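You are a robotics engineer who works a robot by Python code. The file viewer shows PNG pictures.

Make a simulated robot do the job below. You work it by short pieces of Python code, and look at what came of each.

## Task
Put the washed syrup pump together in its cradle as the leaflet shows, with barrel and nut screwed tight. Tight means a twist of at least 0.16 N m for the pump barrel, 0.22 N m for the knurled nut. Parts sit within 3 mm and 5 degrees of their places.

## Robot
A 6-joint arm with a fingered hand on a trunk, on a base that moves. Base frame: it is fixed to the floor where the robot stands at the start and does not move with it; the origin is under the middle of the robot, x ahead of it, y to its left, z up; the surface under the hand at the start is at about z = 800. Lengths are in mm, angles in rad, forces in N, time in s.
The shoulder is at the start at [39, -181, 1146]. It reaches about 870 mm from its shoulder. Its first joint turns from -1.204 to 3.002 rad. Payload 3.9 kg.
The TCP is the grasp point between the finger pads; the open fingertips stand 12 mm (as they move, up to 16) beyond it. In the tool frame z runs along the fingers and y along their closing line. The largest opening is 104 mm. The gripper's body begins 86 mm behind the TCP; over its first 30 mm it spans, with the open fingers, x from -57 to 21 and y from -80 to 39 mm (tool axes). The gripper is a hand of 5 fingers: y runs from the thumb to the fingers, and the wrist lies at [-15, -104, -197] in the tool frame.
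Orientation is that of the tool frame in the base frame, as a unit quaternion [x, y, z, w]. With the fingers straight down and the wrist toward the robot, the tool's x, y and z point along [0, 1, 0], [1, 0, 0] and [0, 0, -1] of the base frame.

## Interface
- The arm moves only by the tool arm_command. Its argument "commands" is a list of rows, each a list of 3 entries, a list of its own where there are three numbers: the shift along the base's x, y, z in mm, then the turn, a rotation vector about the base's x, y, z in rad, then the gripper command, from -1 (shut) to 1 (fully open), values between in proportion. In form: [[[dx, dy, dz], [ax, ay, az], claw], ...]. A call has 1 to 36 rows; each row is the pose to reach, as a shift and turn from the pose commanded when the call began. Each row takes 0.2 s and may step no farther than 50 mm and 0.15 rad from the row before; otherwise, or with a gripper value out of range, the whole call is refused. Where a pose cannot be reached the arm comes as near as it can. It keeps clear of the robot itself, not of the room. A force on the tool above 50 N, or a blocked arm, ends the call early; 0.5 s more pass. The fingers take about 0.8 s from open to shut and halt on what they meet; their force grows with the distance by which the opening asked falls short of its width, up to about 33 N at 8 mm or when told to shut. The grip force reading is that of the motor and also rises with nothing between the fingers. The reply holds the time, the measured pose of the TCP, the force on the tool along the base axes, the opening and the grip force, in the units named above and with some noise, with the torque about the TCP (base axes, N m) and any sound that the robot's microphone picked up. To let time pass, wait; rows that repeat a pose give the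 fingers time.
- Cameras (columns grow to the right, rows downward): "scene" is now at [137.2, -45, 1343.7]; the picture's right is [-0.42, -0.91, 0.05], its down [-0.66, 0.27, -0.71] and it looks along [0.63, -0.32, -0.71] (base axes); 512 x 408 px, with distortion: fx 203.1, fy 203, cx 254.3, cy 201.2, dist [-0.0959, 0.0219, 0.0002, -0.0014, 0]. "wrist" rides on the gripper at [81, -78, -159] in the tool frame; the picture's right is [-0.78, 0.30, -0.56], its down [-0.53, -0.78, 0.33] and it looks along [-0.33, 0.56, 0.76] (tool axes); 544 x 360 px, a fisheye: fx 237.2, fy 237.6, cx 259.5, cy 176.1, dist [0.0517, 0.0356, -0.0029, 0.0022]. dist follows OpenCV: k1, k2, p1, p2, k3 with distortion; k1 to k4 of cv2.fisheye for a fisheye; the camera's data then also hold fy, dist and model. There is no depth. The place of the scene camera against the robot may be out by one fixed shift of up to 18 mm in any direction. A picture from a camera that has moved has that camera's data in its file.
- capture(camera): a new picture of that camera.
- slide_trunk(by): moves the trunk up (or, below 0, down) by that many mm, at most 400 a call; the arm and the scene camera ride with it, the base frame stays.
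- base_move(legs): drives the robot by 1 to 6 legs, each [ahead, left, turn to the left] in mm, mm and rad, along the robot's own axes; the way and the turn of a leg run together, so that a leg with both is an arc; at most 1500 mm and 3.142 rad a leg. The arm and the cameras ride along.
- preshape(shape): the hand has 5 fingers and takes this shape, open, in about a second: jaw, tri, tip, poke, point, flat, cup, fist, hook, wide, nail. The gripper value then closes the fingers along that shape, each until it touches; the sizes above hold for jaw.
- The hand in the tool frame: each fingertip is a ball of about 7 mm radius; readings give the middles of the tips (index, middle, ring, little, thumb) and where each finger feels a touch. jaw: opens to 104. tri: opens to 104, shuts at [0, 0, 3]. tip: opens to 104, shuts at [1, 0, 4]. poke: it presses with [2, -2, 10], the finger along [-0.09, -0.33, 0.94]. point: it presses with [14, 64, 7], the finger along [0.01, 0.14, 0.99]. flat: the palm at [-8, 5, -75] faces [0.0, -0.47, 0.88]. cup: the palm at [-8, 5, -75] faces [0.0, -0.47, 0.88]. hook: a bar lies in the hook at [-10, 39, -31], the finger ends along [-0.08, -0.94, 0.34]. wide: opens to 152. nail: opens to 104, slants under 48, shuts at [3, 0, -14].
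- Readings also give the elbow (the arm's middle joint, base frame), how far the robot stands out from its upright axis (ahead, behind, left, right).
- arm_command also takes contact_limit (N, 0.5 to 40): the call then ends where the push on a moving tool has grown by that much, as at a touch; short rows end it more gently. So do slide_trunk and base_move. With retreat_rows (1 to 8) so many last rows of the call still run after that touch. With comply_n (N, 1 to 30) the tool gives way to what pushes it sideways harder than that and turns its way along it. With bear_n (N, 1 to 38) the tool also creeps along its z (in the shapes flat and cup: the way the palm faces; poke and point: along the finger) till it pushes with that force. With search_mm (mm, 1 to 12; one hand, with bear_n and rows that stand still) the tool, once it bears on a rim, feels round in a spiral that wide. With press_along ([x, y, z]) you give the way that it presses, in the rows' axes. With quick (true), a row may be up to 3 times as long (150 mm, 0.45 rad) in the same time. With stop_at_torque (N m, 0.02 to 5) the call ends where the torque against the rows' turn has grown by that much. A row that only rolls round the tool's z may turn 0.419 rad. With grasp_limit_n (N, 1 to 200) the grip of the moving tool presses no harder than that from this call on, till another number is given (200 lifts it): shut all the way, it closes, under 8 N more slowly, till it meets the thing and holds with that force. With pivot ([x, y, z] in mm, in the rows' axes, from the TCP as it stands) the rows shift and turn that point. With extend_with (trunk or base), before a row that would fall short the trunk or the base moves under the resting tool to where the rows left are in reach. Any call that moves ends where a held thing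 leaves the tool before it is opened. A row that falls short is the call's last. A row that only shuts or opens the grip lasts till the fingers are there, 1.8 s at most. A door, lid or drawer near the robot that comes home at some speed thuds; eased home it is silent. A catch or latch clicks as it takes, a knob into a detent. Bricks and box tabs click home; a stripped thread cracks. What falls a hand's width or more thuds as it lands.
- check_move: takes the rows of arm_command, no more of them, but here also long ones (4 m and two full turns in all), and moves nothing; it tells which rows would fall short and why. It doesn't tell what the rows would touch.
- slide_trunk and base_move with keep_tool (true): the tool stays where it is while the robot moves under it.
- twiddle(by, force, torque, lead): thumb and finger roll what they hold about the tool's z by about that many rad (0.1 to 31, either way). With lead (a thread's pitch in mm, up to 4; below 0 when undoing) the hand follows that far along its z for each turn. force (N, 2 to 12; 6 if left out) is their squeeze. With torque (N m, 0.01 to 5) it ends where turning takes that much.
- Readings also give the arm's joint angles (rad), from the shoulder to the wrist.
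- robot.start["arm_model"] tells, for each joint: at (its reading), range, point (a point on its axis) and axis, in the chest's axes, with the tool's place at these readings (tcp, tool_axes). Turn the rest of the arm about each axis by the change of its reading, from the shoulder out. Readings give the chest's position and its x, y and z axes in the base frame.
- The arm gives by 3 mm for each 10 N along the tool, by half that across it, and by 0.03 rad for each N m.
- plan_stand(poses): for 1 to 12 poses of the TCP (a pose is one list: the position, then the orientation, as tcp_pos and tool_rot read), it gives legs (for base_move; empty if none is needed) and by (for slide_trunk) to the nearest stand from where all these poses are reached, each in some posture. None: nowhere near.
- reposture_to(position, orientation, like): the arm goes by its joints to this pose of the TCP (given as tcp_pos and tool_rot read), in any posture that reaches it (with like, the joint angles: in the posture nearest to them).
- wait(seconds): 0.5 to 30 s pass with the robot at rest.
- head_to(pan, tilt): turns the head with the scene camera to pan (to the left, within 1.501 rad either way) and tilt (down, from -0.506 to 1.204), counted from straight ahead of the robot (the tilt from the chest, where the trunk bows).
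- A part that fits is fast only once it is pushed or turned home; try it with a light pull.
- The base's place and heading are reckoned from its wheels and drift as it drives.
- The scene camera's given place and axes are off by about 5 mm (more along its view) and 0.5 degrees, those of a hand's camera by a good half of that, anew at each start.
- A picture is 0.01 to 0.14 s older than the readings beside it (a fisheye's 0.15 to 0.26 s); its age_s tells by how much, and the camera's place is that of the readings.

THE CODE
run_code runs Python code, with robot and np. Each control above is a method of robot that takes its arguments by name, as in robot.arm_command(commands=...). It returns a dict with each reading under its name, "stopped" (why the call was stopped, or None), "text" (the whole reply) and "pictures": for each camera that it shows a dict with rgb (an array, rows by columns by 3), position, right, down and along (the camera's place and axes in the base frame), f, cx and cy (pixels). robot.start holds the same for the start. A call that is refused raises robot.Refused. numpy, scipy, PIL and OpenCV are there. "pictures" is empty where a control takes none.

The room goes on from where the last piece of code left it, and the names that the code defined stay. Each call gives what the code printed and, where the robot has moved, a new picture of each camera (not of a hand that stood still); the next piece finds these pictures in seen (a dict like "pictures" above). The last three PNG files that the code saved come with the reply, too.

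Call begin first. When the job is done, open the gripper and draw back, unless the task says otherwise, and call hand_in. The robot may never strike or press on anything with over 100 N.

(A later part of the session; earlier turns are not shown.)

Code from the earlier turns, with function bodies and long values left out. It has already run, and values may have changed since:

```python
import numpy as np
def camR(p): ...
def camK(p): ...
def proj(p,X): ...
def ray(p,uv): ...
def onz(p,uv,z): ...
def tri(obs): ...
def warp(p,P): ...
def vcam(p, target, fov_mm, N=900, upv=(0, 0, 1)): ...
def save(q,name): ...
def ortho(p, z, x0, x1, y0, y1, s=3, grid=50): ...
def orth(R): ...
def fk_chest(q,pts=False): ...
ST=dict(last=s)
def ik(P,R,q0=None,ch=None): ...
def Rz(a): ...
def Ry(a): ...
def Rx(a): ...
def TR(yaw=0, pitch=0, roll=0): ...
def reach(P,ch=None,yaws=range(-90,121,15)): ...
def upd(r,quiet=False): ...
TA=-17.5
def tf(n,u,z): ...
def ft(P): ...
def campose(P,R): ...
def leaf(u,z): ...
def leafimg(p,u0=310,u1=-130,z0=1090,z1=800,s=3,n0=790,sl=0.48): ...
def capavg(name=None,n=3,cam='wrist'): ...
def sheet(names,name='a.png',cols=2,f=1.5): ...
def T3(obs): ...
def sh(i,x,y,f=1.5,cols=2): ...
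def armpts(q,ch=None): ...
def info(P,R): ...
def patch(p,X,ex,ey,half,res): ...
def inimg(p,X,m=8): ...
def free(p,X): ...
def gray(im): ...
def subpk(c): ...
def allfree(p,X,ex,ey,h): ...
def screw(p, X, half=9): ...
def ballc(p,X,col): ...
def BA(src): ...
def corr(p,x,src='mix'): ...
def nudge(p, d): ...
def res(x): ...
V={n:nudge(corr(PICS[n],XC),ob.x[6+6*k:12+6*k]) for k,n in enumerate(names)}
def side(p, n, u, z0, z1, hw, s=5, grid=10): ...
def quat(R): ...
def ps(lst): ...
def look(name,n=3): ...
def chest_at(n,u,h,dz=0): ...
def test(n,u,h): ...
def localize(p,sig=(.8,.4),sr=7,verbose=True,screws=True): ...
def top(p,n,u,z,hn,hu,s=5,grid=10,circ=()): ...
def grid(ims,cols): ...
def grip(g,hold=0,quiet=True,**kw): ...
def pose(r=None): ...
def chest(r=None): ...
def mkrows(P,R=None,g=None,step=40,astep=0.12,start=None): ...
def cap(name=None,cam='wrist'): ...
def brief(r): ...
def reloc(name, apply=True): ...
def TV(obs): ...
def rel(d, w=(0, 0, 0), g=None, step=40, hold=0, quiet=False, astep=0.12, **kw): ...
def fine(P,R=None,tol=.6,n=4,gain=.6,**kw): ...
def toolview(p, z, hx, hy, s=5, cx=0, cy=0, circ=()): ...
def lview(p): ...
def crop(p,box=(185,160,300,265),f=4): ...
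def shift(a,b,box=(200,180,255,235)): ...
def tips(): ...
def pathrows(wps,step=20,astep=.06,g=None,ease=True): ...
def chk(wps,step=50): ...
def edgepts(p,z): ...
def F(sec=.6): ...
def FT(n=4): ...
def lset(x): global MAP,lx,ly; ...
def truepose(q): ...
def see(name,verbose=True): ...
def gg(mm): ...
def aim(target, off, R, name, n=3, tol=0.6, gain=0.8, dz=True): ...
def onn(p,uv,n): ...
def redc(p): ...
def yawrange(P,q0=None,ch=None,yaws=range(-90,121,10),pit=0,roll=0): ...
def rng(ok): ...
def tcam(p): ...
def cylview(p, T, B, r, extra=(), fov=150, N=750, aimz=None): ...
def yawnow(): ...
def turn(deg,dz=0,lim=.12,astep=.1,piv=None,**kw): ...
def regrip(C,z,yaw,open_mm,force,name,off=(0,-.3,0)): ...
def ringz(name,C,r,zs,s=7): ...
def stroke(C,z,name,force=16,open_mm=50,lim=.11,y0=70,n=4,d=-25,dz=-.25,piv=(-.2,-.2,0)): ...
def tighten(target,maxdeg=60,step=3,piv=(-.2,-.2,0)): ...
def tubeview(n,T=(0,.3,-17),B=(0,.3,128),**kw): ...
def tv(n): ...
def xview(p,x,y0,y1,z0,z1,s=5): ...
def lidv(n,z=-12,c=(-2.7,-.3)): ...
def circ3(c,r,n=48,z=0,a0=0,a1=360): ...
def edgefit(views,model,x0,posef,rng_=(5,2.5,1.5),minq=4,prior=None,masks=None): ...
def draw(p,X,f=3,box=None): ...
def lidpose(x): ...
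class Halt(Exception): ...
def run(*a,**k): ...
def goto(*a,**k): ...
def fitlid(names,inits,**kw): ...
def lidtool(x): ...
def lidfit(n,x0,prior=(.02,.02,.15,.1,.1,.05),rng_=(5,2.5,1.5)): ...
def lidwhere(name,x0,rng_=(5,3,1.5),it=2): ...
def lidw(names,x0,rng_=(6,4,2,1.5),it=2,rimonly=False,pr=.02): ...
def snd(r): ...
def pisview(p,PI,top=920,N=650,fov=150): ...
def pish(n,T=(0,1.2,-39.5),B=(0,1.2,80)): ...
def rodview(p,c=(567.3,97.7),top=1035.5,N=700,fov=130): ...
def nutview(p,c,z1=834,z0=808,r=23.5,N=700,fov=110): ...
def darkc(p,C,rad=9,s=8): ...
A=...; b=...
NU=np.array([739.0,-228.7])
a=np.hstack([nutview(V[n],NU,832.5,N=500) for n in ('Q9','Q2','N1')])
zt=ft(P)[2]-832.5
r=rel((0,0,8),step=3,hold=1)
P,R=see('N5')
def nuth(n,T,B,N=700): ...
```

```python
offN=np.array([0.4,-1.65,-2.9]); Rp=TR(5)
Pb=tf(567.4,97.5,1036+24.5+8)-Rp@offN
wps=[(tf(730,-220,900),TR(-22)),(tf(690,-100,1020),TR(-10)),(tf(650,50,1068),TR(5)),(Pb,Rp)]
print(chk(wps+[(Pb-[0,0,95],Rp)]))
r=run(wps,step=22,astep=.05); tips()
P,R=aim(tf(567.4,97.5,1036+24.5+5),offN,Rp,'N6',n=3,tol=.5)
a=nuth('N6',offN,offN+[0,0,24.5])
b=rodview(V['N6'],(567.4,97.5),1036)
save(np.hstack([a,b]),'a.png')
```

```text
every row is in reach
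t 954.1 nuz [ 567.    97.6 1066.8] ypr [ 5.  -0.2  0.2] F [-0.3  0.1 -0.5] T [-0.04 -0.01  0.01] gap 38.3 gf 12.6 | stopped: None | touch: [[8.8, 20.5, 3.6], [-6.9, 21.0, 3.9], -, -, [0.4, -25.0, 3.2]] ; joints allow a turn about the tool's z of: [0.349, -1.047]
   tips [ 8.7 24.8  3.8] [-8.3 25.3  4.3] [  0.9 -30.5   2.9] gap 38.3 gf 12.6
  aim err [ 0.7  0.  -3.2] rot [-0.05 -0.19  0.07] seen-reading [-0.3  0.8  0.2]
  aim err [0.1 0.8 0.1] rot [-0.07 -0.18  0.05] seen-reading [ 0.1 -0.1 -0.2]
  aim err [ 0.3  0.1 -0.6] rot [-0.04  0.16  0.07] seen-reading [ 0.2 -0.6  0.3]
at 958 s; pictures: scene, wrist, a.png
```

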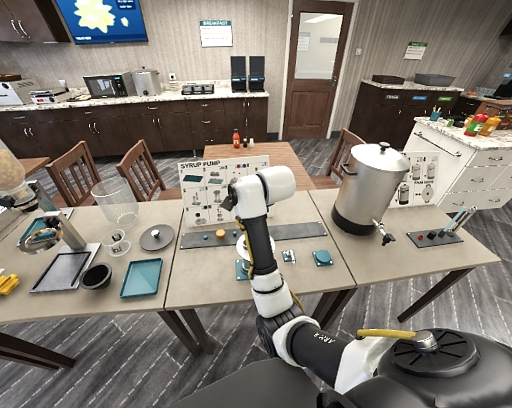

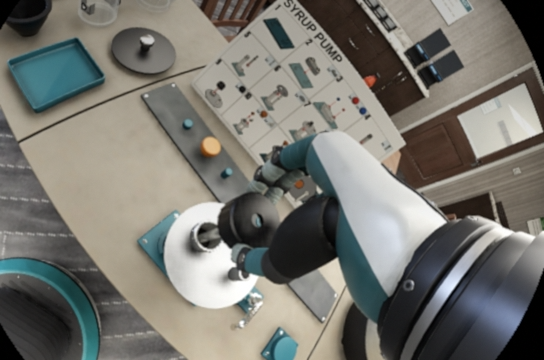

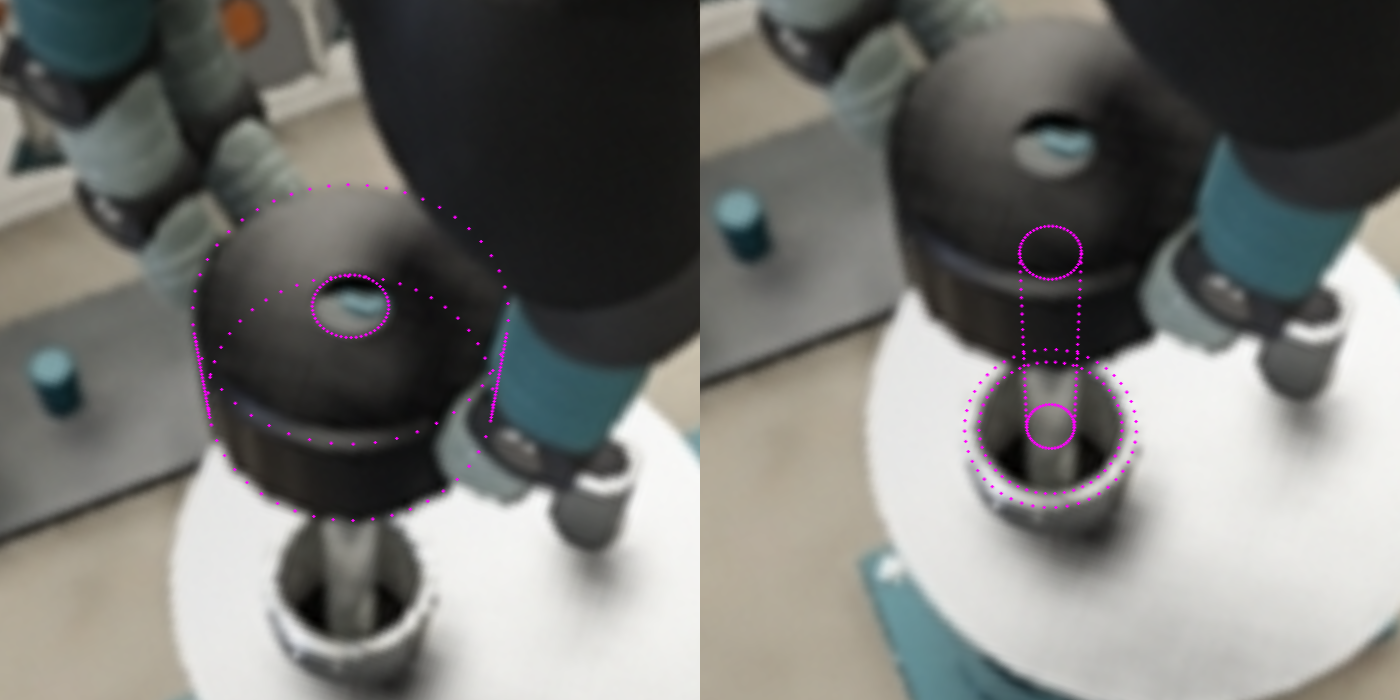

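```python
r=rel((0,0,-22),step=3,contact_limit=2)
P,R=aim(tf(567.4,97.5,1043),offN,Rp,'N7',n=3,tol=.45)
a=nuth('N7',offN,offN+[0,0,24.5],N=600)
r=rel((0,0,-14),step=1,contact_limit=2); print(FT(2))
P,R=see('N8')
save(np.hstack([a,nuth('N8',offN,offN+[0,0,24.5],N=600)]),'a.png')
```

```text
t 959.6 nuz [ 568.    96.9 1042.3] ypr [ 5.   0.2 -0. ] F [ 0.2 -0.5 -0.7] T [ 0.01 -0.03 -0.01] gap 37.8 gf 12.6 | stopped: None | touch: [[8.4, 21.9, 3.5], [-7.1, 20.7, 3.6], -, -, [1.4, -24.6, 3.4]] ; joints allow a turn about the tool's z of: [0.349, -1.222]
  aim err [ 0.4  0.6 -1.6] rot [-0.01  0.19  0.07] seen-reading [ 0.7  0.1 -0.8]
  aim err [-0.4 -0.7 -1. ] rot [-0.05  0.18  0.05] seen-reading [-0.6  0.1  0. ]
  aim err [ 0.3 -0.   0.8] rot [-0.02  0.17  0.06] seen-reading [-1.1 -0.2  0.2]
t 965.5 nuz [ 569.    97.  1025.4] ypr [ 5.   0.2 -0. ] F [-0.8 -0.  -1. ] T [ 0.01 -0.01 -0.02] gap 37.9 gf 12.0 | stopped: None | touch: [[7.8, 21.6, 3.7], [-6.8, 20.9, 3.7], -, -, [1.2, -25.4, 2.9]] ; joints allow a turn about the tool's z of: [0.349, -1.222]
(array([-0.13, -0.01, -0.36]), array([ 0.002,  0.011, -0.03 ]))
loc: leaflet 103 screws 1 shift(n,u,z) [ 0.4  0.6 -0.1] rot deg [-0.01 -0.02 -0.05] rms 0.08
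  seen tcp [ 569.2   97.4 1025.3] ypr [ 4.95  0.22 -0.03] minus reading [ 0.3  0.3 -0.1]
at 967 s; pictures: scene, wrist, a.png
```

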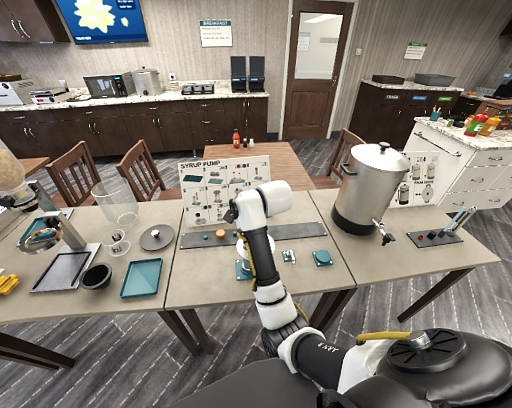

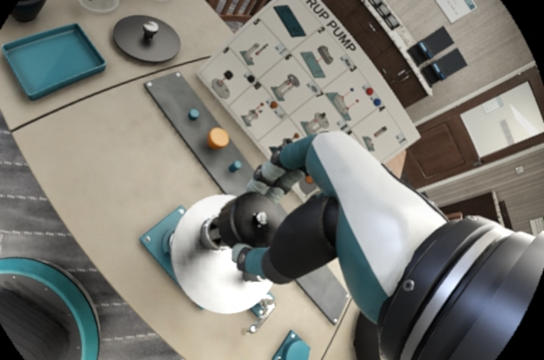

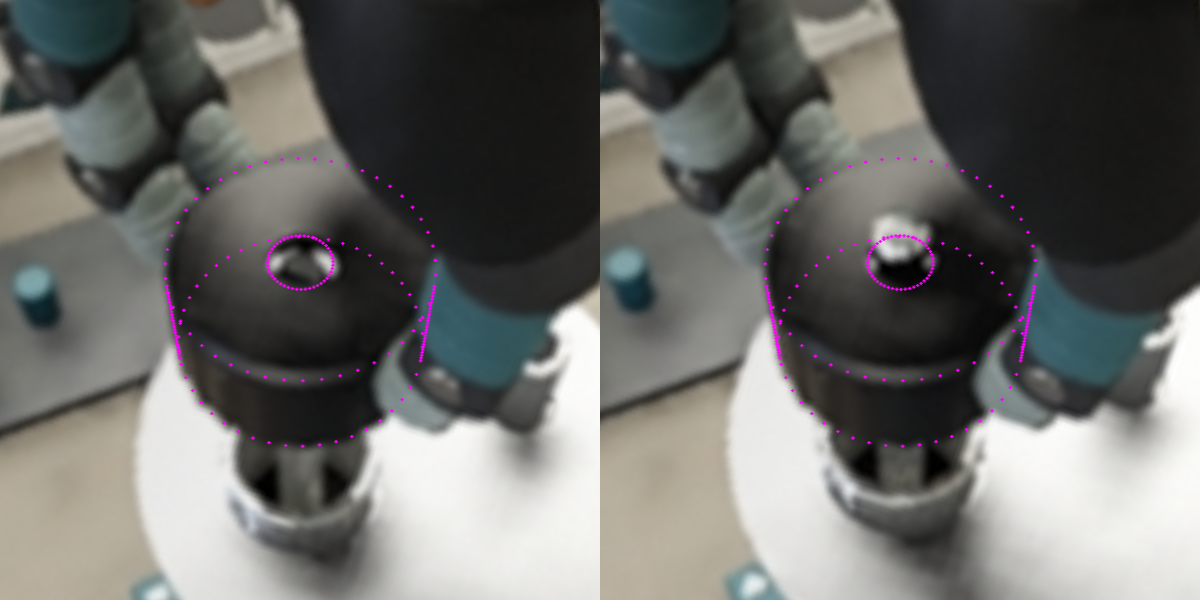

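```python
C=tf(567.3,97.7,0)
r=rel((-0.3,0.1,-25),step=3,contact_limit=2.5)
R45=TR(45)
r=run([(C+[0,0,996]-R45@offN*[1,1,0],R45)],step=5,astep=.07,contact_limit=3)
P,R=aim(C+[0,0,969+24.5],offN,R45,'N9',n=3,tol=.5)
for zz in (985,968):
    print(zz,chk([(C+[0,0,zz],TR(y)) for y in (45,20,-5,-30,-45,-55)]))
save(nuth('N9',offN,offN+[0,0,24.5],N=700),'a.png'); print(FT(2))
```

```text
t 969.2 nuz [ 567.9   98.9 1000.7] ypr [ 5.   0.2 -0. ] F [-0.4  0.1  0. ] T [-0.02  0.03 -0.03] gap 38.0 gf 12.4 | stopped: None | touch: [[9.2, 20.9, 3.8], [-7.0, 21.6, 3.3], -, -, [1.0, -24.7, 3.2]] ; joints allow a turn about the tool's z of: [0.175, -1.222]
t 972.1 nuz [567.9  98.8 996. ] ypr [45.2 -0.4  0.2] F [-0.8 -0.6  0. ] T [-0.01  0.01  0.06] gap 38.0 gf 11.8 | stopped: None | touch: [[8.9, 21.1, 4.2], [-6.7, 20.4, 4.1], -, -, [1.5, -24.4, 3.7]] ; joints allow a turn about the tool's z of: [0.873, -0.524]
  aim err [-0.2  0.6 -4.8] rot [ 0.11 -0.33 -0.22] seen-reading [-0.3  0.1 -0.2]
  aim err [-0.9 -0.3 -1.2] rot [ 0.2   0.1  -0.15] seen-reading [ 1.2 -0.2 -0.4]
  aim err [ 0.1  0.7 -0. ] rot [0.06 0.04 0.29] seen-reading [ 0.6  1.3 -1.2]
985 would fall short: row 9, 10, 11, 12, 13, 14 (row 9: the arm would meet the robot's body; short by 0.0 mm and 0.175 rad; another posture of the arm reaches the last pose; with extend_with the robot looks for a place from which the rows are in reach)
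968 would fall short: row 9, 10, 11, 12, 13, 14 (row 9: the arm would meet the robot's body; short by 0.0 mm and 0.175 rad; another posture of the arm reaches the last pose; with extend_with the robot looks for a place from which the rows are in reach)
(array([ 0.05,  0.05, -0.26]), array([-0.006,  0.051,  0.005]))
at 976 s; pictures: scene, wrist, a.png
```

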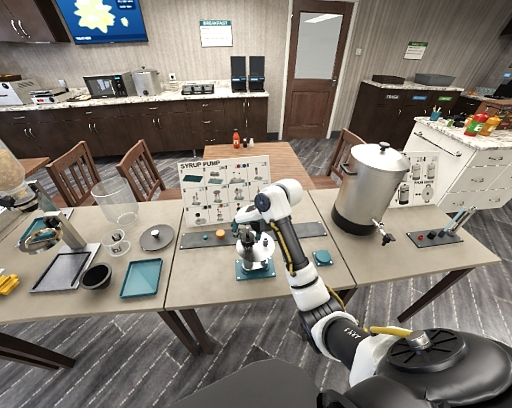

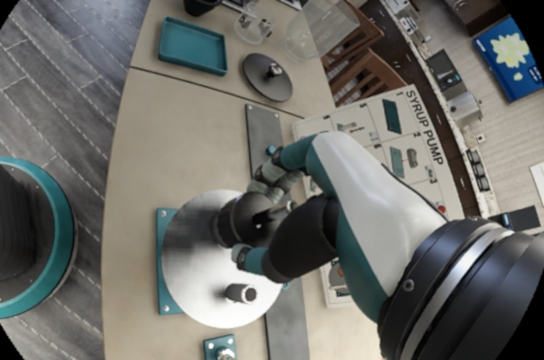

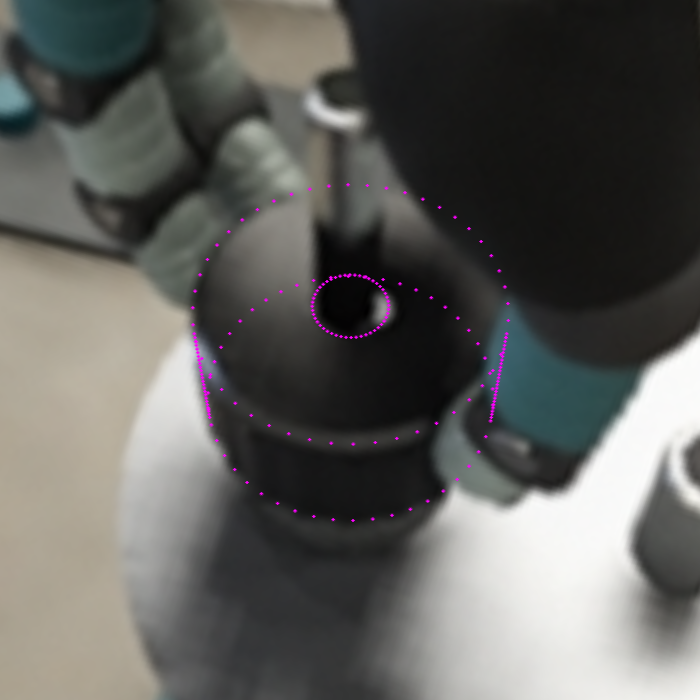

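```python
r=rel((0,0.4,-24),step=1,contact_limit=3); print(snd(r))
print(FT(2)); tips()
P,R=see('N10'); print('nut top',ft(P+R@offN).round(1))
save(nuth('N10',offN,offN+[0,0,24.5],N=700),'a.png')
```

```text
t 980.8 nuz [568.8  98.6 972.2] ypr [44.7 -0.1 -0.1] F [ 0.8 -1.2  0.3] T [ 0.01 -0.02 -0.01] gap 38.1 gf 11.8 | stopped: stopped in row 22: the force on the tool changed by as much as was asked; the commanded pose now lies on the row's line, as far along as the tool got | touch: [[8.2, 20.0, 3.9], [-6.9, 21.4, 3.7], -, -, [-0.3, -24.9, 3.1]] ; joints allow a turn about the tool's z of: [0.873, -0.698] ; stopped in row 22: the force on the tool changed by as much as was asked; the commanded pose now lies on the row's line, as far along as the tool got
[('stopped in row 22', "the force on the tool changed by as much as was asked; the commanded pose now lies on the row's line, as far along as the tool got")]
(array([ 0.43, -1.4 , -0.19]), array([ 0.006, -0.019,  0.005]))
   tips [ 9.5 24.9  4. ] [-9.5 24.7  3.8] [ -0.4 -30.3   3.3] gap 38.1 gf 11.7
loc: leaflet 41 screws 2 shift(n,u,z) [ 0.5  0.9 -0.9] rot deg [-0.03  0.05 -0.11] rms 0.1
  seen tcp [568.8  99.4 971.6] ypr [44.7   0.02 -0.1 ] minus reading [-0.   0.7 -0.4]
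nut top [567.7  98.1 974.5]
at 982 s; pictures: scene, wrist, a.png
```

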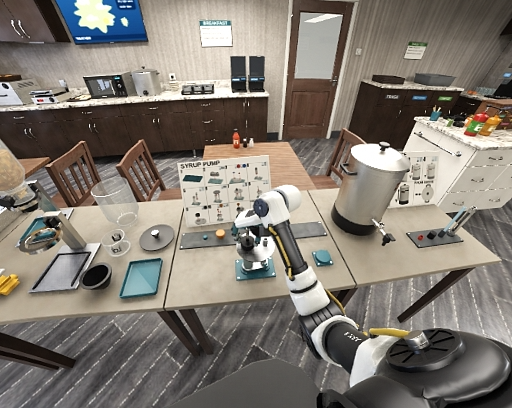

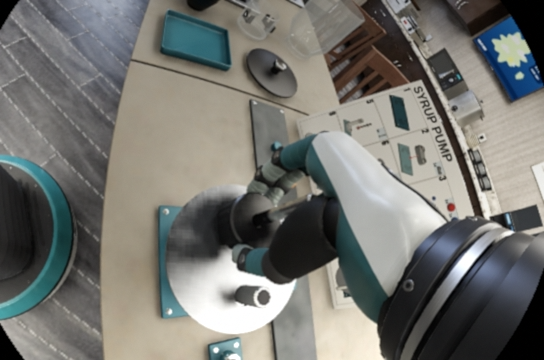

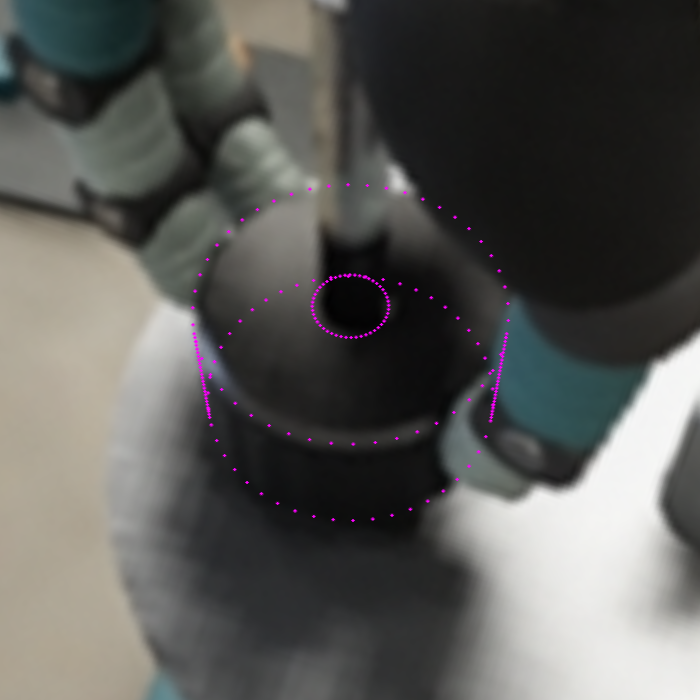

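```python
r=rel((0.2,-0.6,-1.0),hold=1,quiet=True); print(FT(2))
for k in range(3):
    f=ft(ST['last'].get('mean force',[0,0,0])); sh_=np.clip(f[:2]*.25,-.8,.8)
    r=rel((sh_[0],sh_[1],-.25 if f[2]<3 else 0),(0,0,-18),astep=.09,stop_at_torque=.12,quiet=True,pivot=(ST['oR'].T@pose()[1]@np.array([.2,-1.65,0])).tolist())
    f,t=FT(3); print(f'yaw {yawnow():.1f}',ft(pose()[0]).round(1),'F',f,'T',t,r['stopped'],snd(r))
    if r['stopped']: break
P,R=see('N11'); print('nut top',ft(P+R@offN).round(1))
save(nuth('N11',offN,offN+[0,0,24.5],N=700),'a.png')
```

```text
(array([0.41, 0.86, 1.48]), array([ 0.043, -0.002, -0.01 ]))
yaw 26.8 [568.4  98.6 972. ] F [ 0.68 -0.33  1.84] T [ 0.007 -0.012  0.027] None []
yaw 9.0 [570.2  97.  971.1] F [ 0.87 -0.35  1.74] T [ 0.047 -0.048  0.047] None []
yaw -9.3 [570.   97.3 971.8] F [0.77 1.32 1.7 ] T [ 0.019 -0.039  0.007] None []
loc: leaflet 95 screws 2 shift(n,u,z) [-0.2 -0.1  0.4] rot deg [ 0.02 -0.01 -0.01] rms 0.07
  seen tcp [569.4  96.4 971.5] ypr [-9.22  0.    0.  ] minus reading [-0.6 -0.8 -0.3]
nut top [567.7  96.5 974.4]
at 993 s; pictures: scene, wrist, a.png
```

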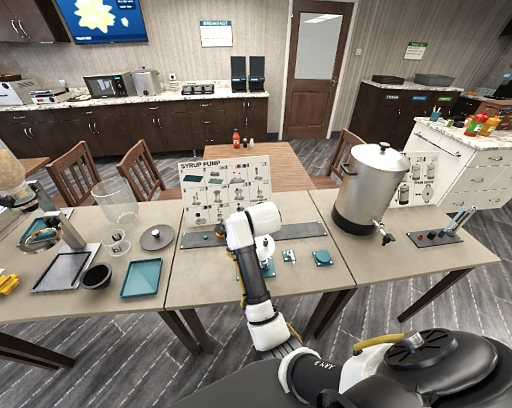

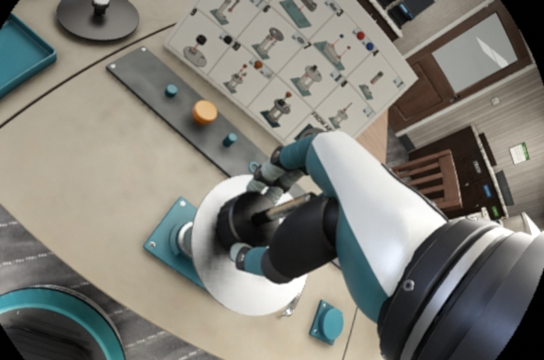

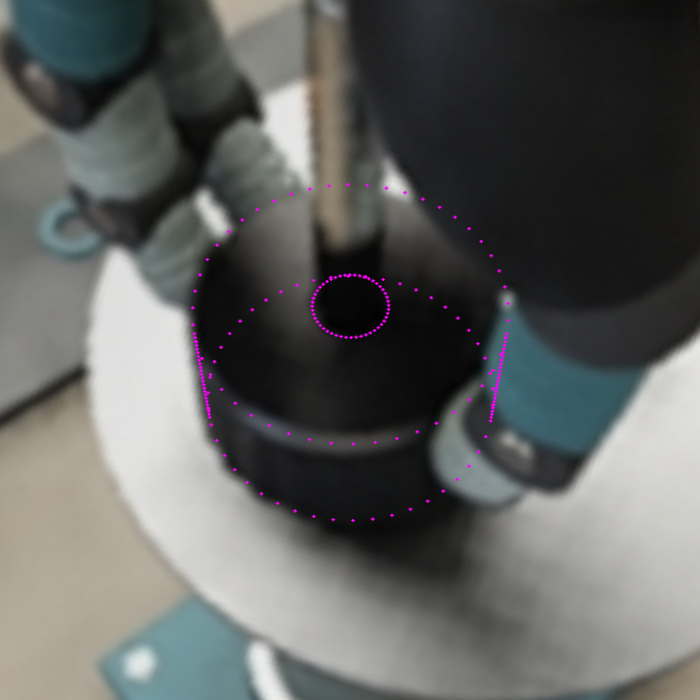

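```python
r=grip(gg(62),hold=2)
r=run([(C+[0,0,985],TR(10)),(C+[0,0,1062],TR(25))],step=12,astep=.08,contact_limit=5)
r=run([(tf(600,60,1066),TR(25))],step=20)
d=ST['oR'].T@tf(-14,42,0); h=ST['last']['robot x, y, heading'][2]; d=Rz(-np.degrees(h))@d
r=upd(robot.base_move(legs=[[float(d[0]),float(d[1]),0.]]),False)
r=run([(tf(640,110,1066),TR(25))],step=20)
r=upd(robot.slide_trunk(by=-22),False)
r=run([(tf(640,110,1050),TR(15))],step=20)
q=reloc('N12'); P,R=see('N12')
print(ST['last']['robot x, y, heading'],ST['last']['trunk travel left (down, up)'])
for zz in (968,):
    print(zz,chk([(C+[0,0,1058],TR(40)),(C+[0,0,968],TR(45))]+[(C+[0,0,zz],TR(y)) for y in (20,-5,-30,-45,-55)]))
    print(len(pathrows([(C+[0,0,1058],TR(40)),(C+[0,0,968],TR(45))],50,.15,ease=False)))
save(nutview(V['N12'],(567.3,97.7),974.5,950),'a.png')
```

```text
t 999.1 nuz [ 566.6   95.7 1061. ] ypr [25.1 -0.3 -0. ] F [ 0.9 -0.   0. ] T [ 0.03 -0.   -0.01] gap 63.2 gf 0.1 | stopped: None | joints allow a turn about the tool's z of: [0.698, -0.698]
t 1000.5 nuz [ 601.8   61.5 1066.5] ypr [25.2  0.6 -0. ] F [-0.6 -0.3 -0.1] T [-0.01 -0.    0.03] gap 63.2 gf 0.1 | stopped: None | joints allow a turn about the tool's z of: [1.92, -0.873]
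t 1002.0 nuz [ 585.7  103.1 1066.3] ypr [25.2  0.5 -0.1] F [ 0.7 -0.7 -0.1] T [-0.01  0.01  0.  ] gap 63.2 gf 0.0 | stopped: None | 
t 1003.4 nuz [ 641.5  107.9 1066.1] ypr [25.2 -0.1 -0.2] F [-0.3 -1.  -0.9] T [-0.01 -0.    0.  ] gap 63.2 gf 0.0 | stopped: None | joints allow a turn about the tool's z of: [2.094, -0.873]
t 1004.3 nuz [ 641.   108.5 1044.9] ypr [25.   0.  -0.3] F [-0.5  0.4  0.2] T [ 0.01  0.04 -0.02] gap 63.2 gf 0.2 | stopped: None | 
t 1005.6 nuz [ 640.1  110.4 1049.2] ypr [15.  -0.   0.3] F [-0.1 -1.3  0.1] T [-0.03 -0.03  0.02] gap 63.2 gf 0.1 | stopped: None | joints allow a turn about the tool's z of: [1.745, -1.047]
loc: leaflet 69 screws 1 shift(n,u,z) [0.3 1.2 0.6] rot deg [-0.07  0.13 -0.13] rms 0.07
loc: leaflet 69 screws 1 shift(n,u,z) [-0.4 -0.   0.2] rot deg [-0.06  0.06 -0.01] rms 0.08
  seen tcp [ 640.   111.9 1049.2] ypr [14.94 -0.09  0.21] minus reading [-0.5  0.6  0.1]
[82.1, 177.6, 0.004] [-389.0, 69.0]
968 would fall short: row 18 (row 18: the arm would meet the robot's body; short by 0.0 mm and 0.087 rad; another posture of the arm reaches the last pose; with extend_with the robot looks for a place from which the rows are in reach)
5
at 1007 s; pictures: scene, wrist, a.png
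```

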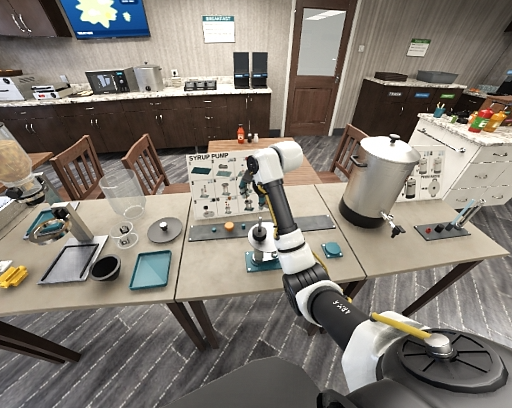

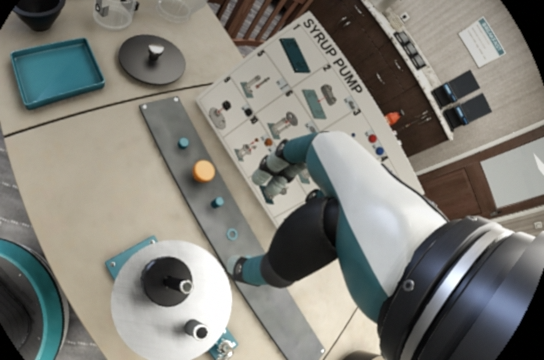

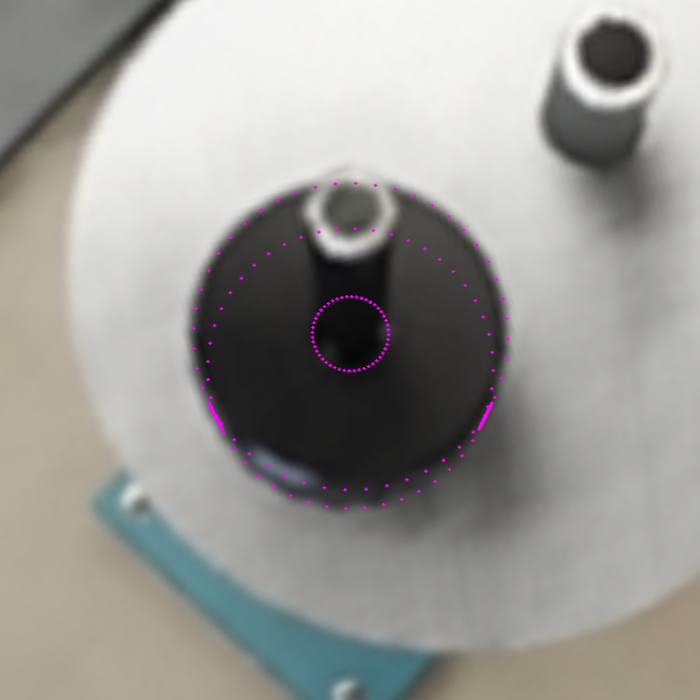

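```python
OFN=np.array([0.3,-1.65,0])
def stroke2(z,name,force=15,y0=48,n=4,d=-22,lim=.11):
    r=regrip(C,z,y0,62,force,name,off=OFN)
    if not r: return 'fail'
    for k in range(n):
        f=ft(ST['last'].get('mean force',[0,0,0])); sh_=np.clip(f[:2]*.25,-.8,.8)
        r=rel((sh_[0],sh_[1],-.2 if f[2]<2.5 else 0),(0,0,d),astep=.09,stop_at_torque=lim,quiet=True,pivot=(ST['oR'].T@pose()[1]@OFN).tolist())
        f,t=FT(2)
        print(f'yaw {yawnow():.1f}',ft(pose()[0]).round(1),'F',f,'T',t,'gap',r['finger_gap'],'|',r['stopped'],snd(r))
        if r['stopped'] or t[2]>lim: return 'torque'
    return None
r=run([(tf(620,105,1060),TR(35)),(C+[0,0,1060]-TR(45)@OFN,TR(45))],step=15,astep=.08,g=gg(62))
P,R=aim(C+[0,0,1058],OFN,TR(45),'N13',n=2,tol=1)
r=run([(C+[0,0,971]-TR(48)@OFN,TR(48))],step=6,contact_limit=3)
assert not r['stopped']
for i in range(2):
    s=stroke2(970.5,'N14')
    if s: break
print(s)
save(nuth('N14',offN,offN+[0,0,24.5]),'a.png')
```

```text
t 1009.1 nuz [ 567.4  101.4 1060. ] ypr [44.7  0.  -0.4] F [-1.3  0.8 -0.6] T [ 0.03 -0.   -0.02] gap 63.2 gf 0.0 | stopped: None | joints allow a turn about the tool's z of: [2.094, -0.349]
  aim err [ 0.6 -1.1 -1.3] rot [0.1  0.19 0.27] seen-reading [-0.1 -1.3 -0.8]
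  aim err [-0.8 -0.1 -0.6] rot [ 0.04  0.07 -0.2 ] seen-reading [ 0.   0.1 -0.6]
t 1014.9 nuz [566.7  98.4 970.6] ypr [48.2  0.1  0. ] F [-0.5 -0.5  0.7] T [0.   0.02 0.  ] gap 63.2 gf 0.0 | stopped: None | joints allow a turn about the tool's z of: [1.745, -0.524]
  aim err [-0.9 -0.5  0.5] rot [-0.15  0.13 -0.32] seen-reading [ 0.1 -0.2 -0. ]
  aim err [-0.8 -0.  -0.4] rot [ 0.36 -0.54  0.27] seen-reading [ 1.3 -0.1 -0.7]
  aim err [ 0.  -0.6 -0.1] rot [-0.17  0.    0.22] seen-reading [ 0.6 -0.9 -1.2]
t 1021.5 nuz [567.5 100.2 971.5] ypr [47.7  0.2  0.1] F [ 0.7 -0.7  0. ] T [ 0.03 -0.01 -0.02] gap 38.8 gf 15.2 | stopped: None | mean force: [0.99, -0.23, 0.74] ; touch: [[7.1, 20.5, 3.9], [-6.9, 21.0, 3.9], -, -, [1.2, -25.1, 3.4]] ; joints allow a turn about the tool's z of: [1.745, -0.698]
yaw 25.9 [569.   98.  970.4] F [0.87 1.1  0.  ] T [ 0.054 -0.004  0.04 ] gap 38.4 | None []
yaw 4.2 [569.5  96.5 971.3] F [0.85 1.81 1.32] T [0.046 0.004 0.005] gap 38.8 | None []
yaw -18.1 [569.9  96.5 971.1] F [-0.12 -0.73  1.94] T [ 0.02 -0.03  0.01] gap 38.9 | None []
yaw -39.8 [568.9  96.6 970.4] F [ 0.08 -1.43  1.44] T [-0.025 -0.003  0.03 ] gap 38.9 | None []
  aim err [ 0.7  0.1 -0.9] rot [0.02 0.13 0.51] seen-reading [ 0.6 -0.8 -0.6]
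  aim err [-0.7  0.   0.1] rot [-0.1   0.06  0.  ] seen-reading [ 0.9 -0.8 -1.4]
t 1040.0 nuz [568.2  99.7 971.4] ypr [48.   0.1 -0.1] F [-0.1  0.2 -0.3] T [ 0.02 -0.02 -0.01] gap 38.7 gf 14.9 | stopped: None | mean force: [0.39, -0.32, -0.26] ; touch: [[8.5, 21.0, 3.8], [-7.2, 21.2, 3.7], -, -, [1.3, -25.1, 3.1]] ; joints allow a turn about the tool's z of: [1.745, -0.698]
yaw 25.9 [568.6  98.  970.7] F [ 0.47  0.61 -0.04] T [-0.    -0.016  0.025] gap 38.2 | None []
yaw 4.0 [568.8  97.9 970.4] F [ 1.15 -0.36  1.52] T [-0.002 -0.011  0.035] gap 37.8 | None []
yaw -17.9 [569.6  96.4 970.4] F [0.51 2.7  0.24] T [ 0.02  -0.015  0.015] gap 38.4 | None []
yaw -40.0 [570.   96.4 970.3] F [ 0.12  2.25 -0.08] T [ 0.004 -0.014  0.035] gap 38.4 | None []
None
at 1050 s; pictures: scene, wrist, a.png
```

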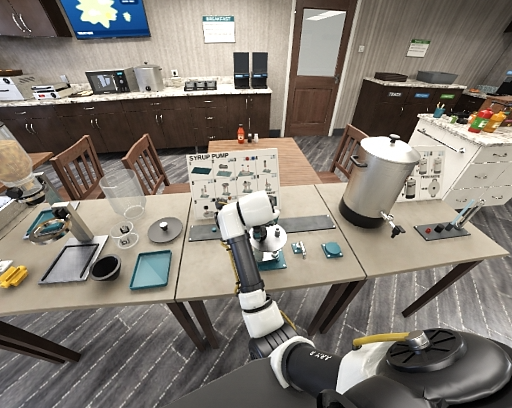

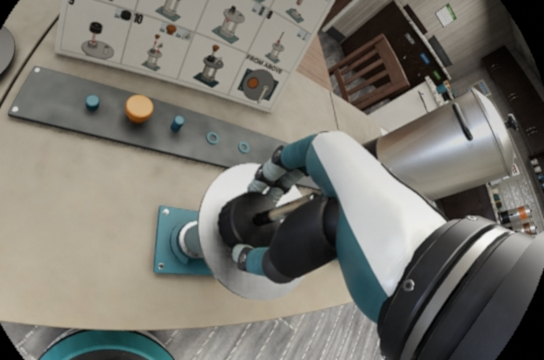

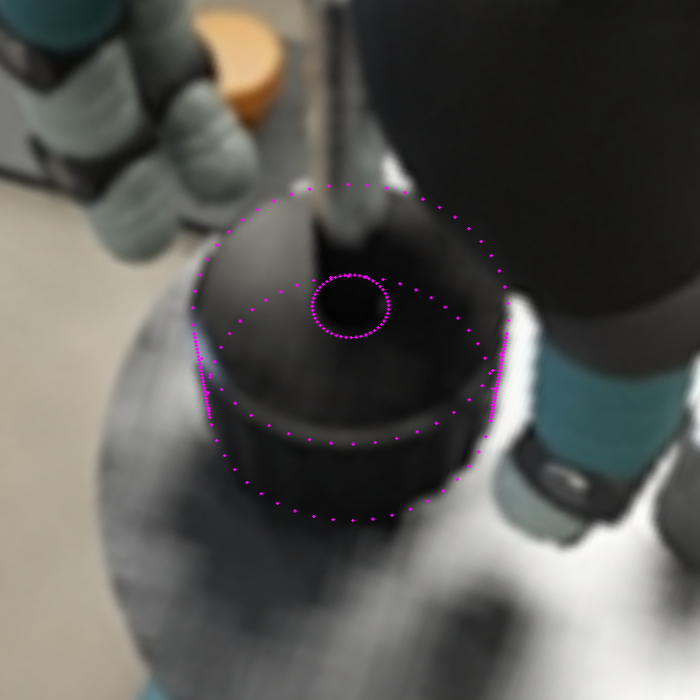

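```python
r=rel((0,0,1.5),hold=1,quiet=True); print('pull',FT(2),ft(pose()[0]).round(1))
r=rel((0,0,-1.5),hold=1,quiet=True)
zz=970.3; tot=230
for i in range(4):
    s=stroke2(zz,'N15_%d'%i); zz-=.35; tot+=88
    if s: break
print(s,tot)
save(np.hstack([nutview(V[n],(567.3,97.7),972.5,948,N=600) for n in ('N14','N15_%d'%i)]),'a.png')
```

```text
pull (array([ 0.85,  1.86, -0.05]), array([-0.006,  0.003,  0.045])) [569.4  96.2 970.6]
  aim err [-1.   0.1  0.6] rot [-0.47 -0.08 -0.25] seen-reading [0.7 0.2 0.3]
  aim err [-0.5  0.1  0.9] rot [ 0.03  0.37 -0.21] seen-reading [ 0.8  0.  -0.2]
t 1060.7 nuz [568.3  98.9 969.6] ypr [48.1  0.1 -0.3] F [ 1.2 -0.8 -0.5] T [0. 0. 0.] gap 37.7 gf 15.1 | stopped: None | mean force: [0.44, -0.29, 0.17] ; touch: [[8.2, 21.4, 3.9], [-7.0, 20.9, 3.5], -, -, [1.2, -25.1, 3.1]] ; joints allow a turn about the tool's z of: [1.745, -0.524]
yaw 25.9 [568.8  98.9 969.4] F [ 0.37 -0.26 -0.  ] T [-0.016 -0.031  0.025] gap 38.0 | None []
yaw 3.9 [569.2  97.6 970.3] F [-0.31  1.42 -0.11] T [ 0.009 -0.029  0.03 ] gap 37.9 | None []
yaw -17.9 [570.8  97.5 970.1] F [1.42 0.01 1.97] T [-0.004 -0.054  0.025] gap 37.7 | None []
yaw -39.7 [569.5  98.  969.7] F [ 1.58 -1.07 -0.08] T [-0.018 -0.042  0.02 ] gap 37.4 | None []
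  aim err [0.1 0.6 0. ] rot [-0.    0.27 -0.11] seen-reading [0.5 0.6 0.2]
t 1077.7 nuz [567.8  98.3 970.7] ypr [48.   0.2 -0.3] F [ 0.1  1.  -0.4] T [ 0.01 -0.03  0.01] gap 37.7 gf 10.2 | stopped: None | mean force: [0.28, 0.89, 0.16] ; touch: [[7.9, 20.4, 3.8], [-7.4, 20.7, 3.7], -, -, [-2.0, -24.5, 1.9]] ; joints allow a turn about the tool's z of: [1.745, -0.698]
yaw 26.3 [569.   98.7 969.9] F [-0.05  2.85  0.04] T [ 0.036 -0.015  0.03 ] gap 39.0 | None []
yaw 4.2 [569.3  98.9 969.7] F [0.24 3.45 0.06] T [ 0.015 -0.048  0.03 ] gap 38.1 | None []
yaw -17.9 [569.1  98.  971.1] F [0.42 3.91 1.98] T [ 0.012 -0.038  0.03 ] gap 37.9 | None []
yaw -40.3 [569.6  97.8 971.1] F [0.57 2.78 0.6 ] T [-0.005 -0.033  0.05 ] gap 38.1 | None []
  aim err [-0.  -1.   1.4] rot [-0.12 -0.12 -0.08] seen-reading [-0.5 -0.6  0.3]
  aim err [0.8 0.2 0.7] rot [-0.15 -0.14 -0.06] seen-reading [ 0.9  0.6 -0.5]
  aim err [0.4 0.6 0.4] rot [-0.17 -0.1  -0.07] seen-reading [-0.1 -0.5  0.5]
t 1097.9 nuz [568.1  99.2 968.7] ypr [48.1  0.1  0.1] F [-0.4  0.2 -0.5] T [ 0.02 -0.03 -0.02] gap 38.5 gf 10.3 | stopped: None | mean force: [-0.19, 0.67, -0.14] ; touch: [[7.5, 20.6, 4.3], [-7.3, 21.6, 3.9], -, -, [-0.7, -23.2, 3.2]] ; joints allow a turn about the tool's z of: [1.745, -0.524]
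yaw 26.3 [568.9  97.6 969.6] F [-0.68  0.27  0.06] T [ 0.014 -0.011  0.035] gap 38.5 | None []
yaw 4.1 [569.7  98.3 969.1] F [0.05 2.48 0.8 ] T [ 0.016 -0.016  0.02 ] gap 38.5 | None []
yaw -18.1 [567.9  97.8 968.8] F [1.36 2.55 0.32] T [ 0.001 -0.036  0.05 ] gap 39.2 | None []
yaw -39.9 [568.3  97.9 968.7] F [1.81 2.52 2.3 ] T [-0.006 -0.049  0.01 ] gap 38.1 | None []
  aim err [ 0.4 -0.4 -1.1] rot [-0.14  0.2   0.19] seen-reading [ 0.1  0.1 -1.5]
t 1115.4 nuz [567.9  99.7 971.5] ypr [47.6  0.3 -0.1] F [0.2 0.4 0.6] T [ 0.    0.03 -0.04] gap 37.9 gf 15.0 | stopped: None | mean force: [0.6, 1.02, -0.25] ; touch: [[6.8, 19.6, 4.0], [-8.1, 21.6, 4.1], -, -, [0.1, -25.0, 2.8]] ; joints allow a turn about the tool's z of: [1.745, -0.698]
yaw 25.9 [568.1  99.3 971.4] F [1.13 2.7  0.18] T [ 0.036 -0.031  0.035] gap 37.8 | None []
yaw 4.0 [569.9 101.  969.6] F [ 1.05  1.01 -0.17] T [ 0.025 -0.029  0.03 ] gap 37.9 | None []
yaw -17.9 [570.2 101.  969.5] F [ 1.33 -0.92  0.05] T [-0.008 -0.024  0.015] gap 37.9 | None []
yaw -39.9 [569.2  98.4 969.9] F [0.95 1.52 0.22] T [-0.001 -0.032  0.045] gap 37.9 | None []
None 582
at 1125 s; pictures: scene, wrist, a.png
```

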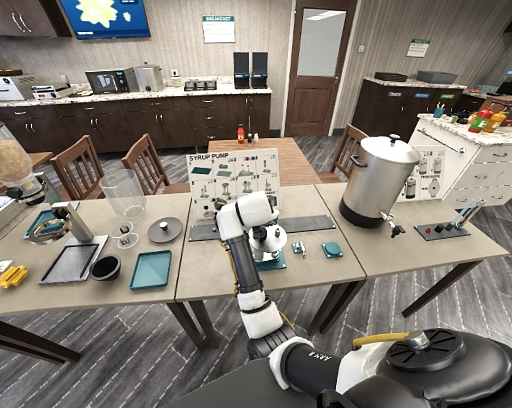

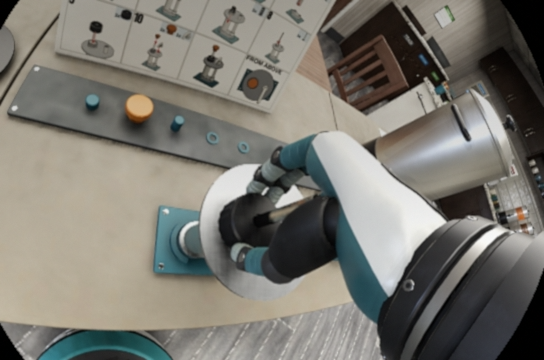

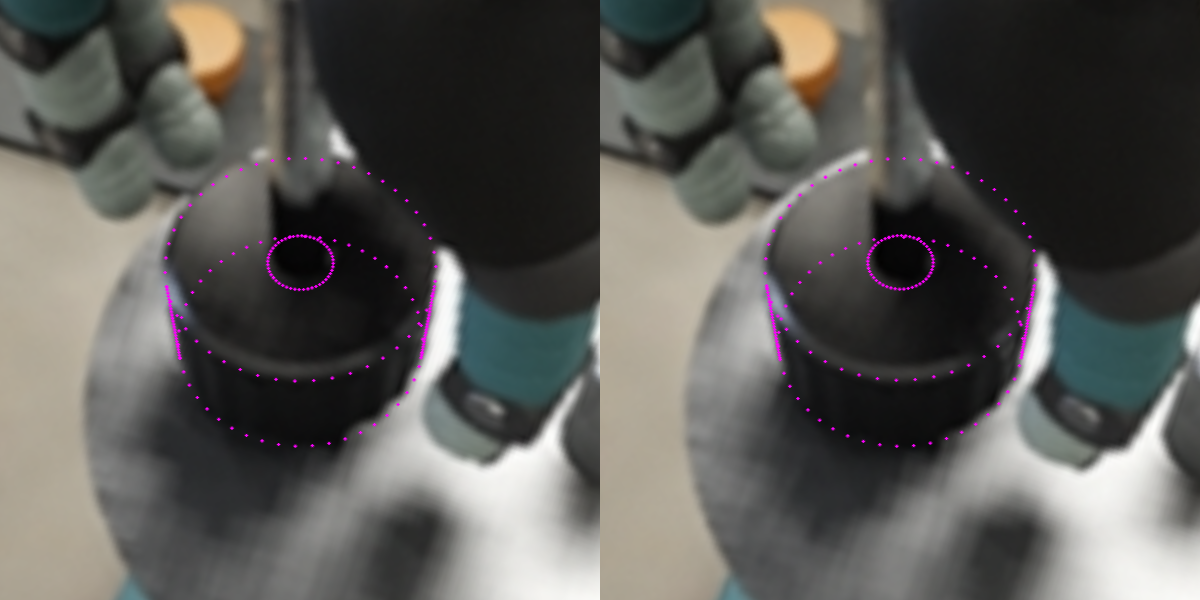

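```python
for i in range(4):
    s=stroke2(zz,'N16_%d'%i); zz-=.35; tot+=88
    if s: break
print(s,tot)
save(np.hstack([nutview(V[n],(567.3,97.7),971,946.5,N=600) for n in ('N14','N16_%d'%i)]),'a.png')
```

```text
aim err [-0.7 -0.1  0.7] rot [ 0.06 -0.19  0.01] seen-reading [-0.1  1.  -0.8]
t 1133.1 nuz [568.7  98.7 968.7] ypr [48.   0.1  0.1] F [-1.   1.3  0.8] T [-0.    0.01  0.01] gap 38.9 gf 15.2 | stopped: None | mean force: [-0.04, 0.9, -0.13] ; touch: [[6.9, 20.4, 3.9], [-8.0, 21.2, 3.3], -, -, [-1.0, -25.0, 2.9]] ; joints allow a turn about the tool's z of: [1.745, -0.698]
yaw 26.0 [569.4  98.3 968.6] F [-0.08  3.21  0.28] T [ 0.016 -0.016  0.015] gap 38.9 | None []
yaw 4.0 [569.7 101.6 967.7] F [ 1.2  -0.27 -0.17] T [-0.015 -0.02   0.015] gap 38.9 | None []
yaw -17.9 [570.1  99.  967.6] F [ 0.51  1.67 -0.18] T [ 0.006 -0.003  0.03 ] gap 38.3 | None []
yaw -39.9 [570.1  99.6 967.5] F [ 2.26 -0.42 -0.04] T [-0.02  -0.069  0.02 ] gap 37.8 | None []
  aim err [ 0.2  1.1 -1. ] rot [-0.09  0.06  0.3 ] seen-reading [-0.6  1.9 -0.6]
  aim err [-0.1  0.1  0.9] rot [ 0.35 -0.04 -0.18] seen-reading [-0.7 -0.4  0.2]
t 1151.6 nuz [569.1  99.6 967.5] ypr [48.1 -0.3 -0.1] F [-0.7  0.7 -0.2] T [ 0.02 -0.03  0.02] gap 38.1 gf 15.5 | stopped: None | mean force: [0.3, 0.63, -0.22] ; touch: [[7.1, 20.7, 3.8], [-7.9, 22.0, 3.7], -, -, [-0.2, -24.1, 2.6]] ; joints allow a turn about the tool's z of: [1.745, -0.524]
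yaw 25.9 [569.4  99.5 967.5] F [0.25 1.62 0.01] T [ 0.019 -0.026  0.03 ] gap 37.7 | None []
yaw 4.2 [568.7  99.6 968.3] F [1.21 1.89 0.03] T [ 0.022 -0.035  0.035] gap 38.3 | None []
yaw -18.1 [570.   97.5 967.1] F [ 0.53 -0.08  1.36] T [ 0.026 -0.034  0.015] gap 38.4 | None []
yaw -39.7 [569.3  98.6 968.6] F [ 0.29 -0.05 -0.12] T [0.013 0.009 0.02 ] gap 38.3 | None []
  aim err [-0.8  1.3 -1.5] rot [-0.16 -0.39  0.4 ] seen-reading [-0.8 -0.3 -0.3]
  aim err [-0.3  0.1  0.2] rot [-0.05  0.06 -0.09] seen-reading [-0.3  1.3 -0.4]
t 1170.0 nuz [569.1  97.7 968.2] ypr [48.   0.  -0.1] F [-0.1 -0.  -0.2] T [0.04 0.01 0.04] gap 39.2 gf 14.9 | stopped: None | mean force: [0.01, 0.22, 0.04] ; touch: [[6.9, 22.1, 4.3], [-6.9, 22.0, 3.9], -, -, [0.7, -23.7, 2.5]] ; joints allow a turn about the tool's z of: [1.745, -0.698]
yaw 26.2 [569.4  97.4 968.2] F [0.44 1.08 0.04] T [ 0.027 -0.018  0.01 ] gap 38.6 | None []
yaw 4.1 [569.8  99.5 968.1] F [-0.57 -0.59  0.01] T [-0.034 -0.058  0.035] gap 38.1 | None []
yaw -17.9 [568.8  99.  966.8] F [ 1.53  1.   -0.24] T [-0.002 -0.095  0.02 ] gap 38.1 | None []
yaw -39.8 [568.9  97.5 968.2] F [0.54 1.8  0.21] T [-0.018 -0.042  0.045] gap 38.3 | None []
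  aim err [-0.5 -0.5  1.8] rot [0.   0.17 0.18] seen-reading [-1.3 -0.2 -0.3]
  aim err [-0.  -0.2 -0.3] rot [0.01 0.11 0.23] seen-reading [-1.  -0.6 -0.7]
t 1188.6 nuz [569.4  99.9 968.6] ypr [47.8  0.  -0.1] F [-0.3  0.3  0.5] T [-0.   -0.02 -0.02] gap 39.2 gf 10.6 | stopped: None | mean force: [0.73, 0.48, 0.02] ; touch: [[7.5, 22.2, 4.2], [-6.9, 21.4, 3.7], -, -, [-0.4, -23.9, 3.0]] ; joints allow a turn about the tool's z of: [1.745, -0.698]
yaw 26.0 [567.6 100.  967.7] F [ 1.14 -0.22 -0.17] T [ 0.022 -0.019  0.04 ] gap 38.8 | None []
yaw 4.0 [569.   98.2 967.5] F [0.8  1.11 1.8 ] T [ 0.029 -0.059  0.   ] gap 39.2 | None []
yaw -17.7 [570.2  97.1 968.2] F [0.36 1.61 0.08] T [-0.015 -0.02   0.02 ] gap 38.1 | None []
yaw -40.0 [569.6  97.3 968.7] F [ 1.06  0.83 -0.04] T [-0.035 -0.006  0.03 ] gap 37.3 | None []
None 934
at 1198 s; pictures: scene, wrist, a.png
```

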